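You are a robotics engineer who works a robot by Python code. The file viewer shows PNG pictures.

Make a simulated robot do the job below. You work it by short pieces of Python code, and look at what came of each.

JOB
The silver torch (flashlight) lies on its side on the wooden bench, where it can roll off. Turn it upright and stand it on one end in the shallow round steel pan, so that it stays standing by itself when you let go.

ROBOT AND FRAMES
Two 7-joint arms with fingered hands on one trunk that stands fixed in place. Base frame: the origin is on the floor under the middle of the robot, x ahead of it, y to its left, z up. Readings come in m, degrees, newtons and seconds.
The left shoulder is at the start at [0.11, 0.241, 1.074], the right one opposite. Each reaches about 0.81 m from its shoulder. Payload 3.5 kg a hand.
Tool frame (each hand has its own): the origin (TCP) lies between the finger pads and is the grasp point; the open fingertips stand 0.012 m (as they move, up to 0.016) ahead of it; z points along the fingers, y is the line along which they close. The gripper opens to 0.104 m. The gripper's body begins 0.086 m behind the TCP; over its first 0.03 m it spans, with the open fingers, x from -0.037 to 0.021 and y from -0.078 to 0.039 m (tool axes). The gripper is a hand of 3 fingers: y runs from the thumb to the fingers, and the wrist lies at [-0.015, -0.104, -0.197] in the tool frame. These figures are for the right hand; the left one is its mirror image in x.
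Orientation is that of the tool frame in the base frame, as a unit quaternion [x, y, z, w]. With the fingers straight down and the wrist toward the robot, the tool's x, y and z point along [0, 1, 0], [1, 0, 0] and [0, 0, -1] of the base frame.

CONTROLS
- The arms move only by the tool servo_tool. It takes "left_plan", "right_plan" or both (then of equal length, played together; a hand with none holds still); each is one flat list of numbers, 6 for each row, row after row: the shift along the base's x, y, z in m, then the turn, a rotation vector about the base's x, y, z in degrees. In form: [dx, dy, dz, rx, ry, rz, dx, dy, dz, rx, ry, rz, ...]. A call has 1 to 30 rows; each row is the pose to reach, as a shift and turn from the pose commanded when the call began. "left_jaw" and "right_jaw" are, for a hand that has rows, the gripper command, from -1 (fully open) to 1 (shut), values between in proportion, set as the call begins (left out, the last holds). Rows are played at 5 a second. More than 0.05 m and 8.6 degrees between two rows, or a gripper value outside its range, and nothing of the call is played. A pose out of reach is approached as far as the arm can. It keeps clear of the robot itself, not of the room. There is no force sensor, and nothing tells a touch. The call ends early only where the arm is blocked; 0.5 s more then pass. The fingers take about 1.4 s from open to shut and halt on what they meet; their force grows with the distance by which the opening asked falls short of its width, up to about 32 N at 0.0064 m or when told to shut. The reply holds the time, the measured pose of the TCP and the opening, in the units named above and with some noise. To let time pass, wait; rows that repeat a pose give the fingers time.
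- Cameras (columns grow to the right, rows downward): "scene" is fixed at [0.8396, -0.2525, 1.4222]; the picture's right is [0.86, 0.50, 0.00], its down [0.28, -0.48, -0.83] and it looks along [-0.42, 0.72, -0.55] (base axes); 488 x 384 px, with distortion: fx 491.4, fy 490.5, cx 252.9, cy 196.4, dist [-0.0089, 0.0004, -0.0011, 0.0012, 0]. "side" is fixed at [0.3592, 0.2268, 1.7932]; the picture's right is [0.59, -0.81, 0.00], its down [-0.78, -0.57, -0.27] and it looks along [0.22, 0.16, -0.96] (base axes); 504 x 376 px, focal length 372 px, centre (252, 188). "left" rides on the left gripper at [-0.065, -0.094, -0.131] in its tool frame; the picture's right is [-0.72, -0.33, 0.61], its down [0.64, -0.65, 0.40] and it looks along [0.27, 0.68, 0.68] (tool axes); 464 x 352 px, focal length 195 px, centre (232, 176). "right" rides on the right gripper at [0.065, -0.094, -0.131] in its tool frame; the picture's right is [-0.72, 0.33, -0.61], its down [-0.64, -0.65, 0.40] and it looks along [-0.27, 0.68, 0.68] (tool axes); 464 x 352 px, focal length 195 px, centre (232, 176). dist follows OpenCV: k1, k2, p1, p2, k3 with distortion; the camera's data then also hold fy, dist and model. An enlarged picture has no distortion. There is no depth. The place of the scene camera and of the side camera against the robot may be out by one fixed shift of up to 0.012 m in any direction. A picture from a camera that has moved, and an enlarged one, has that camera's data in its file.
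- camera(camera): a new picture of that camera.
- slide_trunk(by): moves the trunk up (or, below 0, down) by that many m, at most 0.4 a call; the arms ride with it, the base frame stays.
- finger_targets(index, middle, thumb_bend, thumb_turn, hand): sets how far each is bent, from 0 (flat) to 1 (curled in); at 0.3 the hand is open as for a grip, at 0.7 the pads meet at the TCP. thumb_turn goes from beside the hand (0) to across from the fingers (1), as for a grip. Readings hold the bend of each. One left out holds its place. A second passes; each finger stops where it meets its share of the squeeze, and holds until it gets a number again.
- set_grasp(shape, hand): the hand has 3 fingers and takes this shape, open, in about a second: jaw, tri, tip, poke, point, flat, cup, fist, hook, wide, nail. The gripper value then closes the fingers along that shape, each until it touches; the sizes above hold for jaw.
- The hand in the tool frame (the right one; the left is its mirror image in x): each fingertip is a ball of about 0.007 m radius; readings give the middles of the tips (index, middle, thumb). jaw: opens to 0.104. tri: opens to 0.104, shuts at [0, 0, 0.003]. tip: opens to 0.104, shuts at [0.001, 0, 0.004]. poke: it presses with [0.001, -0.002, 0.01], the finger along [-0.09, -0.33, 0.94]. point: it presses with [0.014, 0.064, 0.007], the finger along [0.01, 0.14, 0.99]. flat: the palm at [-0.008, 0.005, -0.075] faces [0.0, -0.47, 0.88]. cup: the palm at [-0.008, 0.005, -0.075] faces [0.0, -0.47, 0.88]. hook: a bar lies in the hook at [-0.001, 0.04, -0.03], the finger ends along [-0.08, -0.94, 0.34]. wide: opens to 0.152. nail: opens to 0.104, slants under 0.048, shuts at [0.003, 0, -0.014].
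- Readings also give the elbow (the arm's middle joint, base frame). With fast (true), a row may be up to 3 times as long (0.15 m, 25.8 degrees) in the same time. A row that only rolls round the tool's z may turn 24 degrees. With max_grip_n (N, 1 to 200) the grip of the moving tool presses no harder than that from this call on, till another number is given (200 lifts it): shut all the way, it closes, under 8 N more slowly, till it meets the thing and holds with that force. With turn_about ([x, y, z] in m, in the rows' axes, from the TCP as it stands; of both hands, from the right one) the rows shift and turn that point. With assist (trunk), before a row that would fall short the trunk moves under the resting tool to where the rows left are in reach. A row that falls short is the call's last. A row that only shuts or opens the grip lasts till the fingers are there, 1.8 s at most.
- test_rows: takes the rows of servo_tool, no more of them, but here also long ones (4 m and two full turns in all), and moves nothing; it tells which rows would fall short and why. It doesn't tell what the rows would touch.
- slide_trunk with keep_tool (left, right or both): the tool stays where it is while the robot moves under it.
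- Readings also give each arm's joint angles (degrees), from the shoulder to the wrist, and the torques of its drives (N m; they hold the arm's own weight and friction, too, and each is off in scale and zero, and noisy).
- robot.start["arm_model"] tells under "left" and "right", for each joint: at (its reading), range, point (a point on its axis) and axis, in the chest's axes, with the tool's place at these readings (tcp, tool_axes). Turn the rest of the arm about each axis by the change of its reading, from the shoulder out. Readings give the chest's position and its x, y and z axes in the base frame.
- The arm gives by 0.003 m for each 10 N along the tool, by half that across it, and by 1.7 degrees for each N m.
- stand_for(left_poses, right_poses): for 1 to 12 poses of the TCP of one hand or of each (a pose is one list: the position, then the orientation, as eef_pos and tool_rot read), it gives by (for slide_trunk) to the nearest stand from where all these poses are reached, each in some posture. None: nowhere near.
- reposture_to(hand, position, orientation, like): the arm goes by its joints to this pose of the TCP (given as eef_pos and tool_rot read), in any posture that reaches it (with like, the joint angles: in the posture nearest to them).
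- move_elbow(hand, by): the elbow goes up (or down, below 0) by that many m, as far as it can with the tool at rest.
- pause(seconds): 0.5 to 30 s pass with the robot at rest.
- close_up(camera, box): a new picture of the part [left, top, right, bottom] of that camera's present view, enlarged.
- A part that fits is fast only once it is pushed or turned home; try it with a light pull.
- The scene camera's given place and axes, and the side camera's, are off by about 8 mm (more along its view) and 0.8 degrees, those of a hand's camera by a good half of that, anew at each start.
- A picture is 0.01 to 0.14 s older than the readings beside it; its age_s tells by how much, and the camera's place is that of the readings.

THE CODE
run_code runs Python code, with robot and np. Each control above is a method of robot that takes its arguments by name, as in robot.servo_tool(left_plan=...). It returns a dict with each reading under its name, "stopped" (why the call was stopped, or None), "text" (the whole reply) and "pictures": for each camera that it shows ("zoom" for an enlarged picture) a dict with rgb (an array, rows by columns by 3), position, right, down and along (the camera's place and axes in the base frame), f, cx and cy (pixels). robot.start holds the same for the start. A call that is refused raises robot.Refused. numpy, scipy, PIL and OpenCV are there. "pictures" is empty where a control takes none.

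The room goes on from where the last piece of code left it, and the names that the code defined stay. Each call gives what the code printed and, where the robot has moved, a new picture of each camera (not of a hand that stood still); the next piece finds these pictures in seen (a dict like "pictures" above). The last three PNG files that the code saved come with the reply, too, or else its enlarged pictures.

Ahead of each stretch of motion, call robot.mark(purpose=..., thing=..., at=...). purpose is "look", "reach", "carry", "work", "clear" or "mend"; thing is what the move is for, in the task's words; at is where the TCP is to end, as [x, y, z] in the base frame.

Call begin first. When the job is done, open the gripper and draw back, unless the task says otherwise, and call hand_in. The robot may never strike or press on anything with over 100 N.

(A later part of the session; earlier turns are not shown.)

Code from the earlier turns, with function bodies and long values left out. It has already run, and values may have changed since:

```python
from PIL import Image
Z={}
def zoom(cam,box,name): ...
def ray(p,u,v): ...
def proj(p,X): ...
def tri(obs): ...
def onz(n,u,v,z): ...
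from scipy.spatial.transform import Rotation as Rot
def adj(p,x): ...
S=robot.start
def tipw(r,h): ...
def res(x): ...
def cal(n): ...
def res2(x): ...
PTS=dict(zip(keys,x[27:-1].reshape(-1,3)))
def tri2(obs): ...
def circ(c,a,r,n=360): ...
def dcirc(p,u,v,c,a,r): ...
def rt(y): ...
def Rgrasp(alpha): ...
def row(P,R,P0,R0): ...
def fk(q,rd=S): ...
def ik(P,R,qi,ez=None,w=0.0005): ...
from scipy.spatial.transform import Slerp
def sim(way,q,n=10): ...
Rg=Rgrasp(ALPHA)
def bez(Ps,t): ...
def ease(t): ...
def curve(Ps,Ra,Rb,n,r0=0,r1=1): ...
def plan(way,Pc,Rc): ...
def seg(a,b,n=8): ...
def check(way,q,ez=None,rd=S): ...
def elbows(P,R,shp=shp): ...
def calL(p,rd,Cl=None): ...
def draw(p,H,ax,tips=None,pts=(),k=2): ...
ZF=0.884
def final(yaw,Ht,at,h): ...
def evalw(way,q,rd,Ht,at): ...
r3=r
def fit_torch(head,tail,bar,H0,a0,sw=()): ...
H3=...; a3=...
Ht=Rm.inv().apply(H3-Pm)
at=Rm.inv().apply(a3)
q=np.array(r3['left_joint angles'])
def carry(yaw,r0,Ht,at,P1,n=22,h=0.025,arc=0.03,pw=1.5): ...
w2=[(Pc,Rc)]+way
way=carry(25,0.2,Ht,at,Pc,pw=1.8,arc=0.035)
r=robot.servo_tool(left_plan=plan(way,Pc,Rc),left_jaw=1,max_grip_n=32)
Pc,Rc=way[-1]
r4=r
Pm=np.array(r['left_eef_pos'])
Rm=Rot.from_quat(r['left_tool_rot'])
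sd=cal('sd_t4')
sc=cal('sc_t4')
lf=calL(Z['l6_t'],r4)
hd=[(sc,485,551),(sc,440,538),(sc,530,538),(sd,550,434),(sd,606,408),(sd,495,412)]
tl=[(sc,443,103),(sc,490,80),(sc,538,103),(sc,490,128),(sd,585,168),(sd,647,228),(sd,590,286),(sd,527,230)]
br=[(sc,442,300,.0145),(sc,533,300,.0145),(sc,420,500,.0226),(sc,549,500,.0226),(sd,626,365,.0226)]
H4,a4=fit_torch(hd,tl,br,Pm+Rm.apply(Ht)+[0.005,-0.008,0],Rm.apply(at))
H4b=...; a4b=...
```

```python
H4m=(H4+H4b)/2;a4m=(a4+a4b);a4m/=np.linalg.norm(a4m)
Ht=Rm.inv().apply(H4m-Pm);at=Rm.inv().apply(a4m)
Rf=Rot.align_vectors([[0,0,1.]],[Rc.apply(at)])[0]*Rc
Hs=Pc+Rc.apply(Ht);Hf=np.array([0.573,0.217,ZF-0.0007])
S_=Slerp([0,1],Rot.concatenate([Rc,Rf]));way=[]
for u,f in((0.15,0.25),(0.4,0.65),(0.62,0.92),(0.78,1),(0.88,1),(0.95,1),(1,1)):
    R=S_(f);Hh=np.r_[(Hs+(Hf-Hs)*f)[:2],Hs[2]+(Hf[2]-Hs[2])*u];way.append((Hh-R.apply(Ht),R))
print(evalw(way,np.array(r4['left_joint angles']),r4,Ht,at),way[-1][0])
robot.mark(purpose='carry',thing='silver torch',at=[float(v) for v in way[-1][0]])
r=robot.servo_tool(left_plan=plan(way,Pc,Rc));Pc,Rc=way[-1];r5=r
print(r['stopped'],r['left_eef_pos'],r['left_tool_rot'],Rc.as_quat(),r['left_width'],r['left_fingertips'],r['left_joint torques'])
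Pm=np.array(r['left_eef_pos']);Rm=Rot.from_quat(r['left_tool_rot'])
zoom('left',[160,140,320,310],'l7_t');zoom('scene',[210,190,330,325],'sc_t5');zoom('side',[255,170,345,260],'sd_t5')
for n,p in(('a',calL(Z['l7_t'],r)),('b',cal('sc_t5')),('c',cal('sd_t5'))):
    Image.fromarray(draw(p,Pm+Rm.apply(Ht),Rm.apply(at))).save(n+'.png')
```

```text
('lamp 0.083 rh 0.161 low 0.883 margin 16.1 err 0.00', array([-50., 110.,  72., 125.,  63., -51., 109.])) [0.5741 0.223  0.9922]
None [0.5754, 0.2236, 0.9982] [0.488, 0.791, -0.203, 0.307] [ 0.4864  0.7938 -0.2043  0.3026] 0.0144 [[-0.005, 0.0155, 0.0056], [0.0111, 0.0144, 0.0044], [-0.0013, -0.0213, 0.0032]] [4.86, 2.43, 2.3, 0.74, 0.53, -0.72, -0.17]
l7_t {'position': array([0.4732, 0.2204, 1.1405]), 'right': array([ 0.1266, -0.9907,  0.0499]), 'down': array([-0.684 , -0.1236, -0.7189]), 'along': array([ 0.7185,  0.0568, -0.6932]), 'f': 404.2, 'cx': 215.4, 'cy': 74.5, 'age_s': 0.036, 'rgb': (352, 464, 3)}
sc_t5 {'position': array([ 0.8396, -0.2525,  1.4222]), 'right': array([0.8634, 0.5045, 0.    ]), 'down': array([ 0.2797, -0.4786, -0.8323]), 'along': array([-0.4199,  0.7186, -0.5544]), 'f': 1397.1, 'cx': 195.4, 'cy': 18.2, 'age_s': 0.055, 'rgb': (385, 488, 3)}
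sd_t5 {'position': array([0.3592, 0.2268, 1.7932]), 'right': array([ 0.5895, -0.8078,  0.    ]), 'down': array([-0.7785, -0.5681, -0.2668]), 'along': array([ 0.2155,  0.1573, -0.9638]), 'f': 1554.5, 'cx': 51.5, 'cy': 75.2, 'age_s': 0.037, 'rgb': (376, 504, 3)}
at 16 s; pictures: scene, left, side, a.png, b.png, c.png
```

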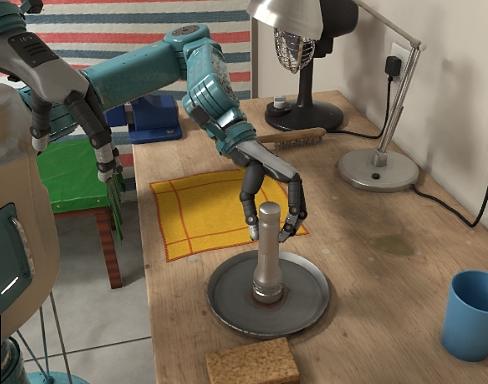

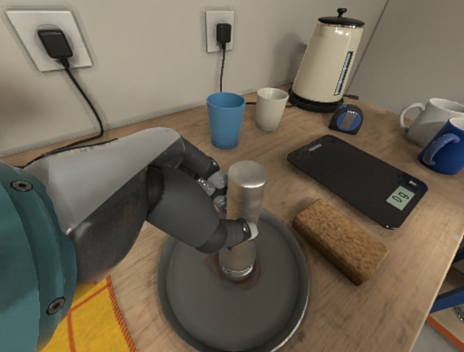

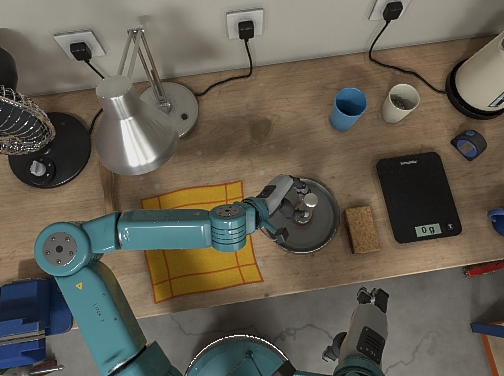

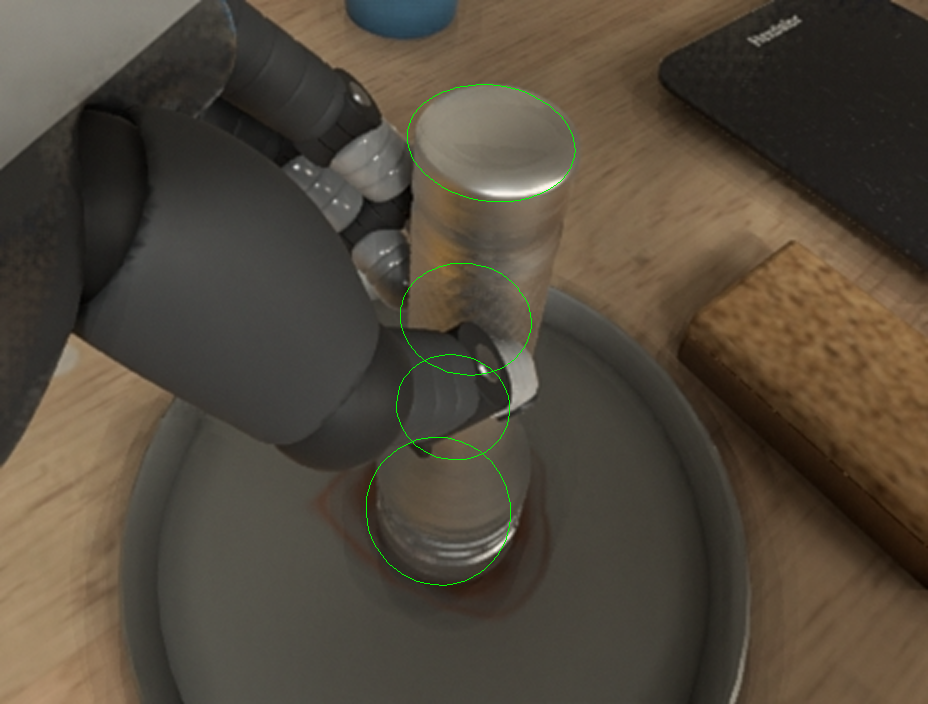

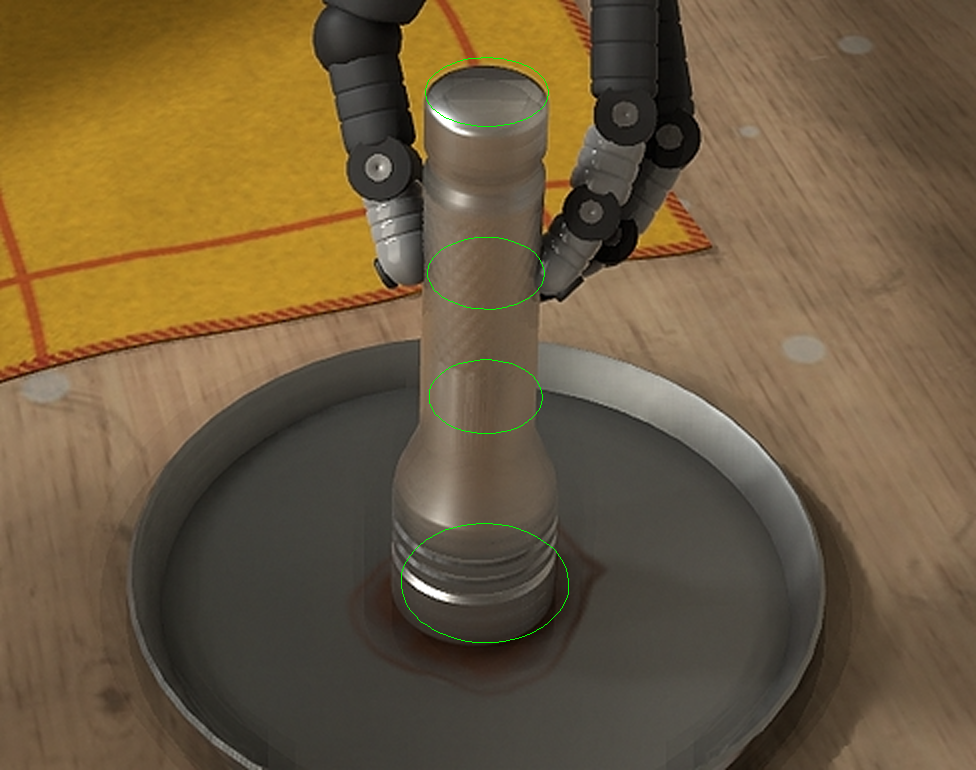

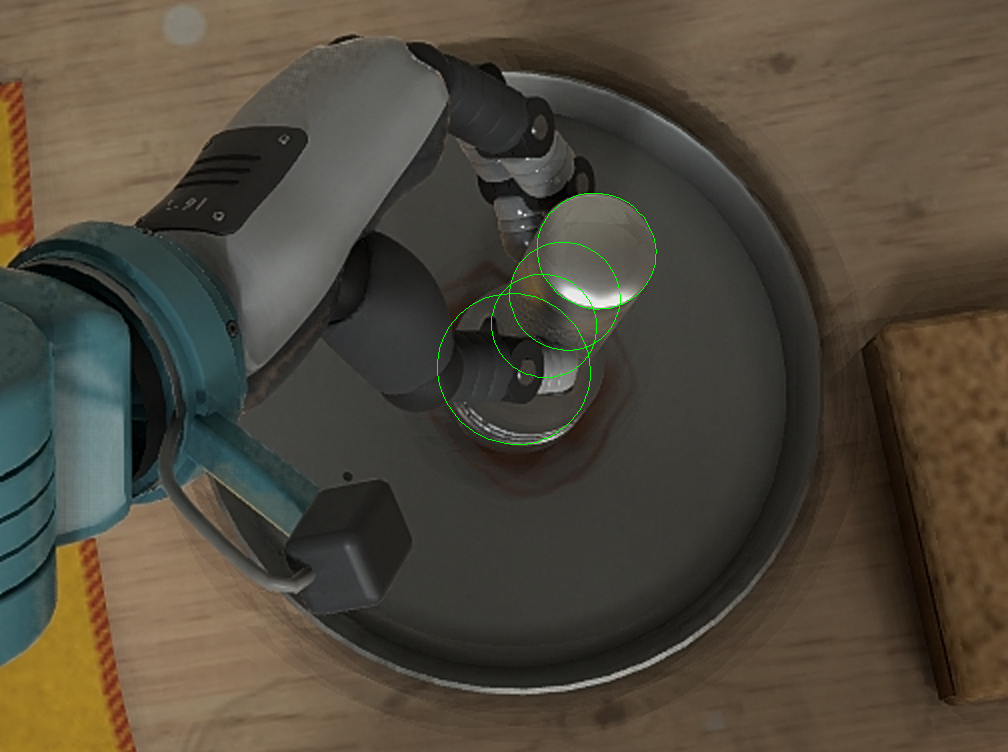

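```python
sd=cal('sd_t5');sc=cal('sc_t5')
H5,a5=fit_torch([(sc,475,644),(sc,420,628),(sc,530,628),(sd,520,446)],[(sc,425,100),(sc,487,66),(sc,548,100),(sc,487,136),(sd,597,193),(sd,656,250),(sd,597,309),(sd,538,250)],[(sc,422,330,.0145),(sc,540,330,.0145),(sc,392,550,.0222),(sc,557,550,.0222)],Pm+Rm.apply(Ht),Rm.apply(at))
print(H5,a5,np.degrees(np.arccos(a5[2])))
assert a5[2]>np.cos(np.radians(3))
Pn=Pc+np.array([0.0003,0,0.005])
Pout=Pn+np.array([-0.075,0.065,0.09])
robot.mark(purpose='clear',thing='silver torch',at=[float(v) for v in Pout])
r=robot.servo_tool(left_plan=plan([(Pn,Rc)],Pc,Rc));Pc=Pn
print(r['left_eef_pos'],r['left_joint torques'])
r=robot.servo_tool(left_plan=[0]*6,left_jaw=-0.4);r6=r
print(r['stopped'],r['left_eef_pos'],r['left_width'],r['left_fingertips'],r['left_joint angles'])
zoom('scene',[210,190,330,325],'sc_t6');zoom('side',[255,170,345,260],'sd_t6')
for n,p in(('b',cal('sc_t6')),('c',cal('sd_t6'))):
    Image.fromarray(draw(p,H5,np.array([0,0,1.]))).save(n+'.png')
```

```text
[ 0.5  0.2  0.3  3.4  0.7  0.3  0.5  0.2  1.   0.   0.5  0.1  0.9  0.6
  0.  -0.6]
[0.5717 0.218  0.8871] [ 0.0152 -0.0037  0.9999] 0.8967197229672083
[0.5742, 0.2233, 0.9983] [7.85, 3.7, 5.38, -0.43, -0.1, 0.27, 0.01]
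None [0.574, 0.2235, 0.9975] 0.0713 [[-0.0058, 0.044, 0.0035], [0.0105, 0.0431, 0.0041], [0.0004, -0.0452, 0.0029]] [-47.9, 110.4, 70.2, 123.8, 63.8, -49.9, 108.7]
sc_t6 {'position': array([ 0.8396, -0.2525,  1.4222]), 'right': array([0.8634, 0.5045, 0.    ]), 'down': array([ 0.2797, -0.4786, -0.8323]), 'along': array([-0.4199,  0.7186, -0.5544]), 'f': 1397.1, 'cx': 195.4, 'cy': 18.2, 'age_s': 0.028, 'rgb': (385, 488, 3)}
sd_t6 {'position': array([0.3592, 0.2268, 1.7932]), 'right': array([ 0.5895, -0.8078,  0.    ]), 'down': array([-0.7785, -0.5681, -0.2668]), 'along': array([ 0.2155,  0.1573, -0.9638]), 'f': 1554.5, 'cx': 51.5, 'cy': 75.2, 'age_s': 0.044, 'rgb': (376, 504, 3)}
at 18 s; pictures: scene, left, side, sd_t6.png, b.png, c.png
```

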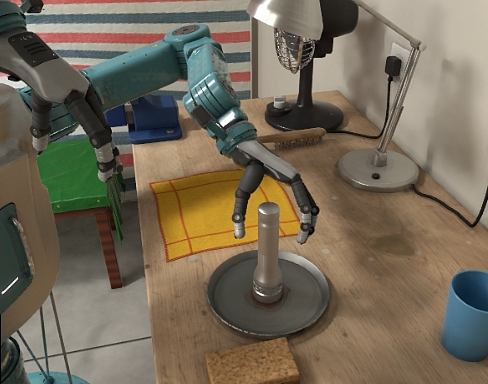

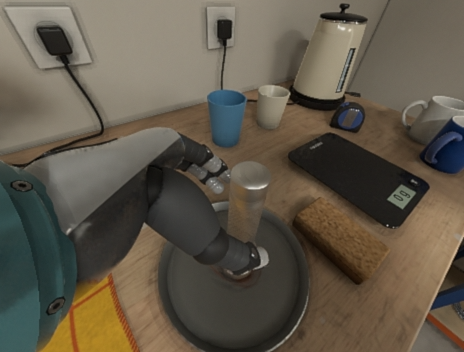

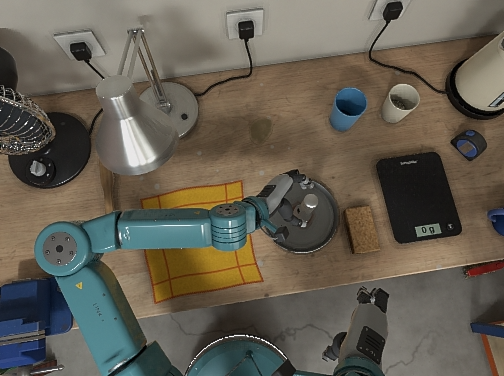

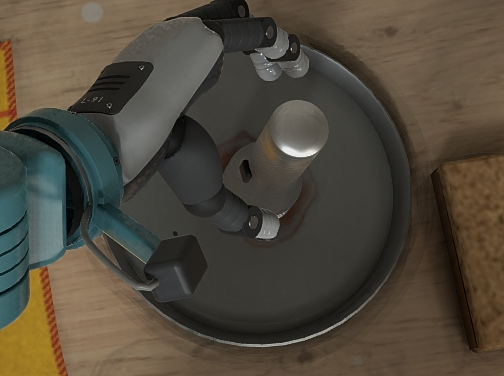

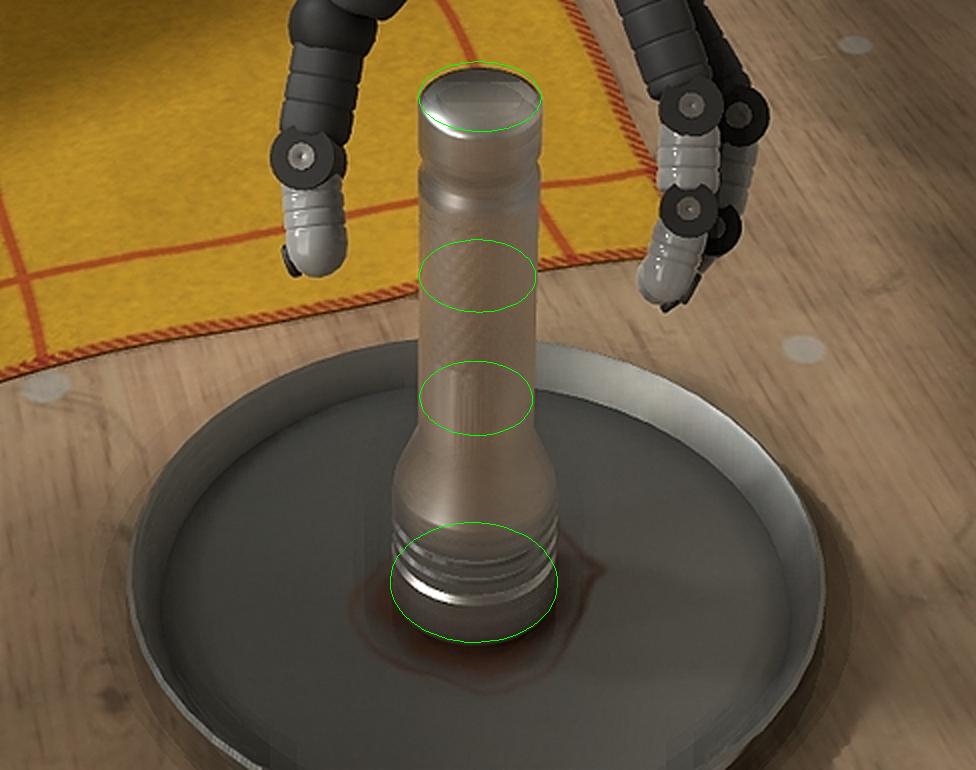

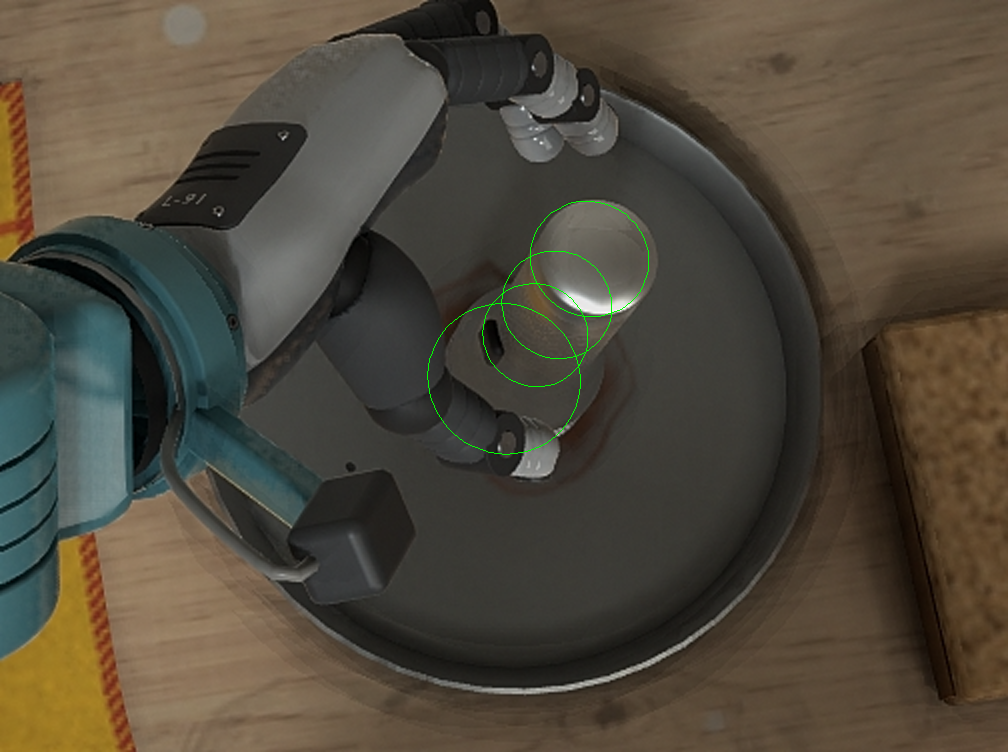

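```python
q=np.array(r6['left_joint angles'])
Pout=Pc+np.array([-0.06,0.075,0.08])
way=curve([Pc,Pc+[-0.022,0.045,0.025],Pout],Rc,Rc,7)
s=evalw(way,q,r6,Ht,at);print(s)
t=robot.test_rows(left_plan=plan(way,Pc,Rc))['text'];print(t)
assert float(s[0].split()[1])>0.03 and 'every row is in reach' in t
robot.mark(purpose='clear',thing='silver torch',at=[float(v) for v in Pout])
r=robot.servo_tool(left_plan=plan(way,Pc,Rc),left_jaw=-1);Pc,Rc=way[-1]
print(r['stopped'],r['left_eef_pos'],r['left_width'],r['left_joint angles'])
zoom('scene',[195,180,345,345],'sc_end');zoom('side',[250,165,355,265],'sd_end')
a=S['pictures']['side']['rgb'];b=robot.camera(camera='side')['pictures']['side']['rgb']
Image.fromarray(np.hstack([a,b])).save('cmp.png')
```

```text
('lamp 0.032 rh 0.168 low 0.893 margin 18.5 err 0.00', array([-35.,  95.,  78., 125.,  87., -64.,  86.]))
every row is in reach
left fingertips at the last pose, as now bent (base frame): [[0.557, 0.312, 1.077], [0.55, 0.323, 1.065], [0.475, 0.277, 1.077]]
None [0.5144, 0.3003, 1.0789] 0.0988 [-32.9, 94.9, 75.4, 124.5, 86.6, -63.0, 86.0]
sc_end {'position': array([ 0.8396, -0.2525,  1.4222]), 'right': array([0.8634, 0.5045, 0.    ]), 'down': array([ 0.2797, -0.4786, -0.8323]), 'along': array([-0.4199,  0.7186, -0.5544]), 'f': 1143.1, 'cx': 204.2, 'cy': 38.0, 'age_s': 0.054, 'rgb': (385, 488, 3)}
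sd_end {'position': array([0.3592, 0.2268, 1.7932]), 'right': array([ 0.5895, -0.8078,  0.    ]), 'down': array([-0.7785, -0.5681, -0.2668]), 'along': array([ 0.2155,  0.1573, -0.9638]), 'f': 1399.1, 'cx': 62.1, 'cy': 86.5, 'age_s': 0.037, 'rgb': (376, 504, 3)}
at 20 s; pictures: scene, left, side, sc_end.png, sd_end.png, cmp.png
```

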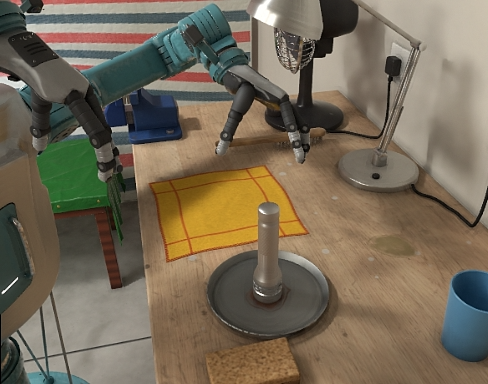

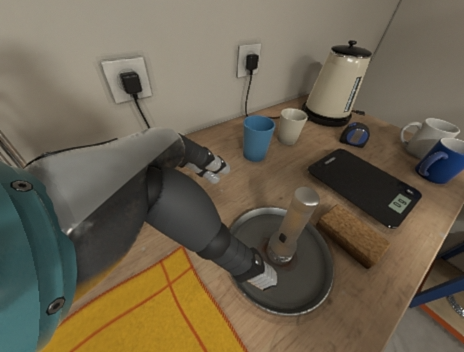

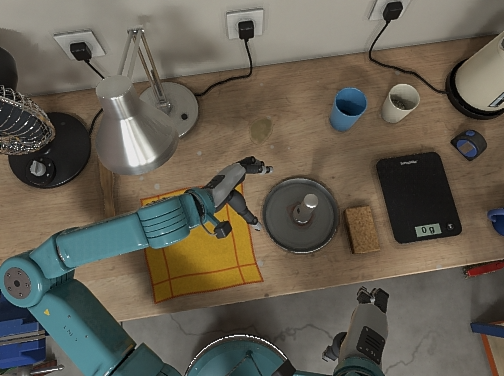

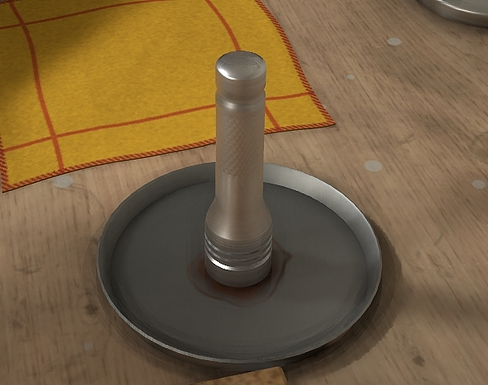

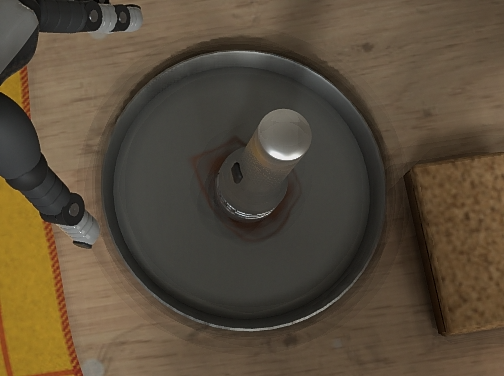

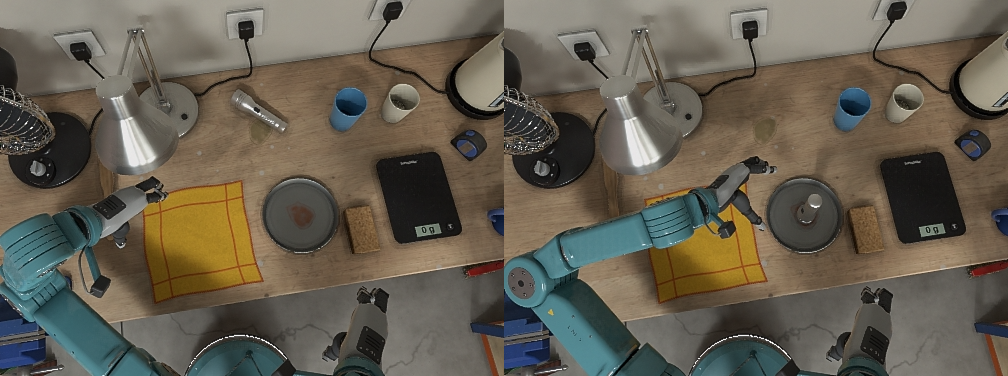

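Request:
hand_in()

```text
Handed in.
```

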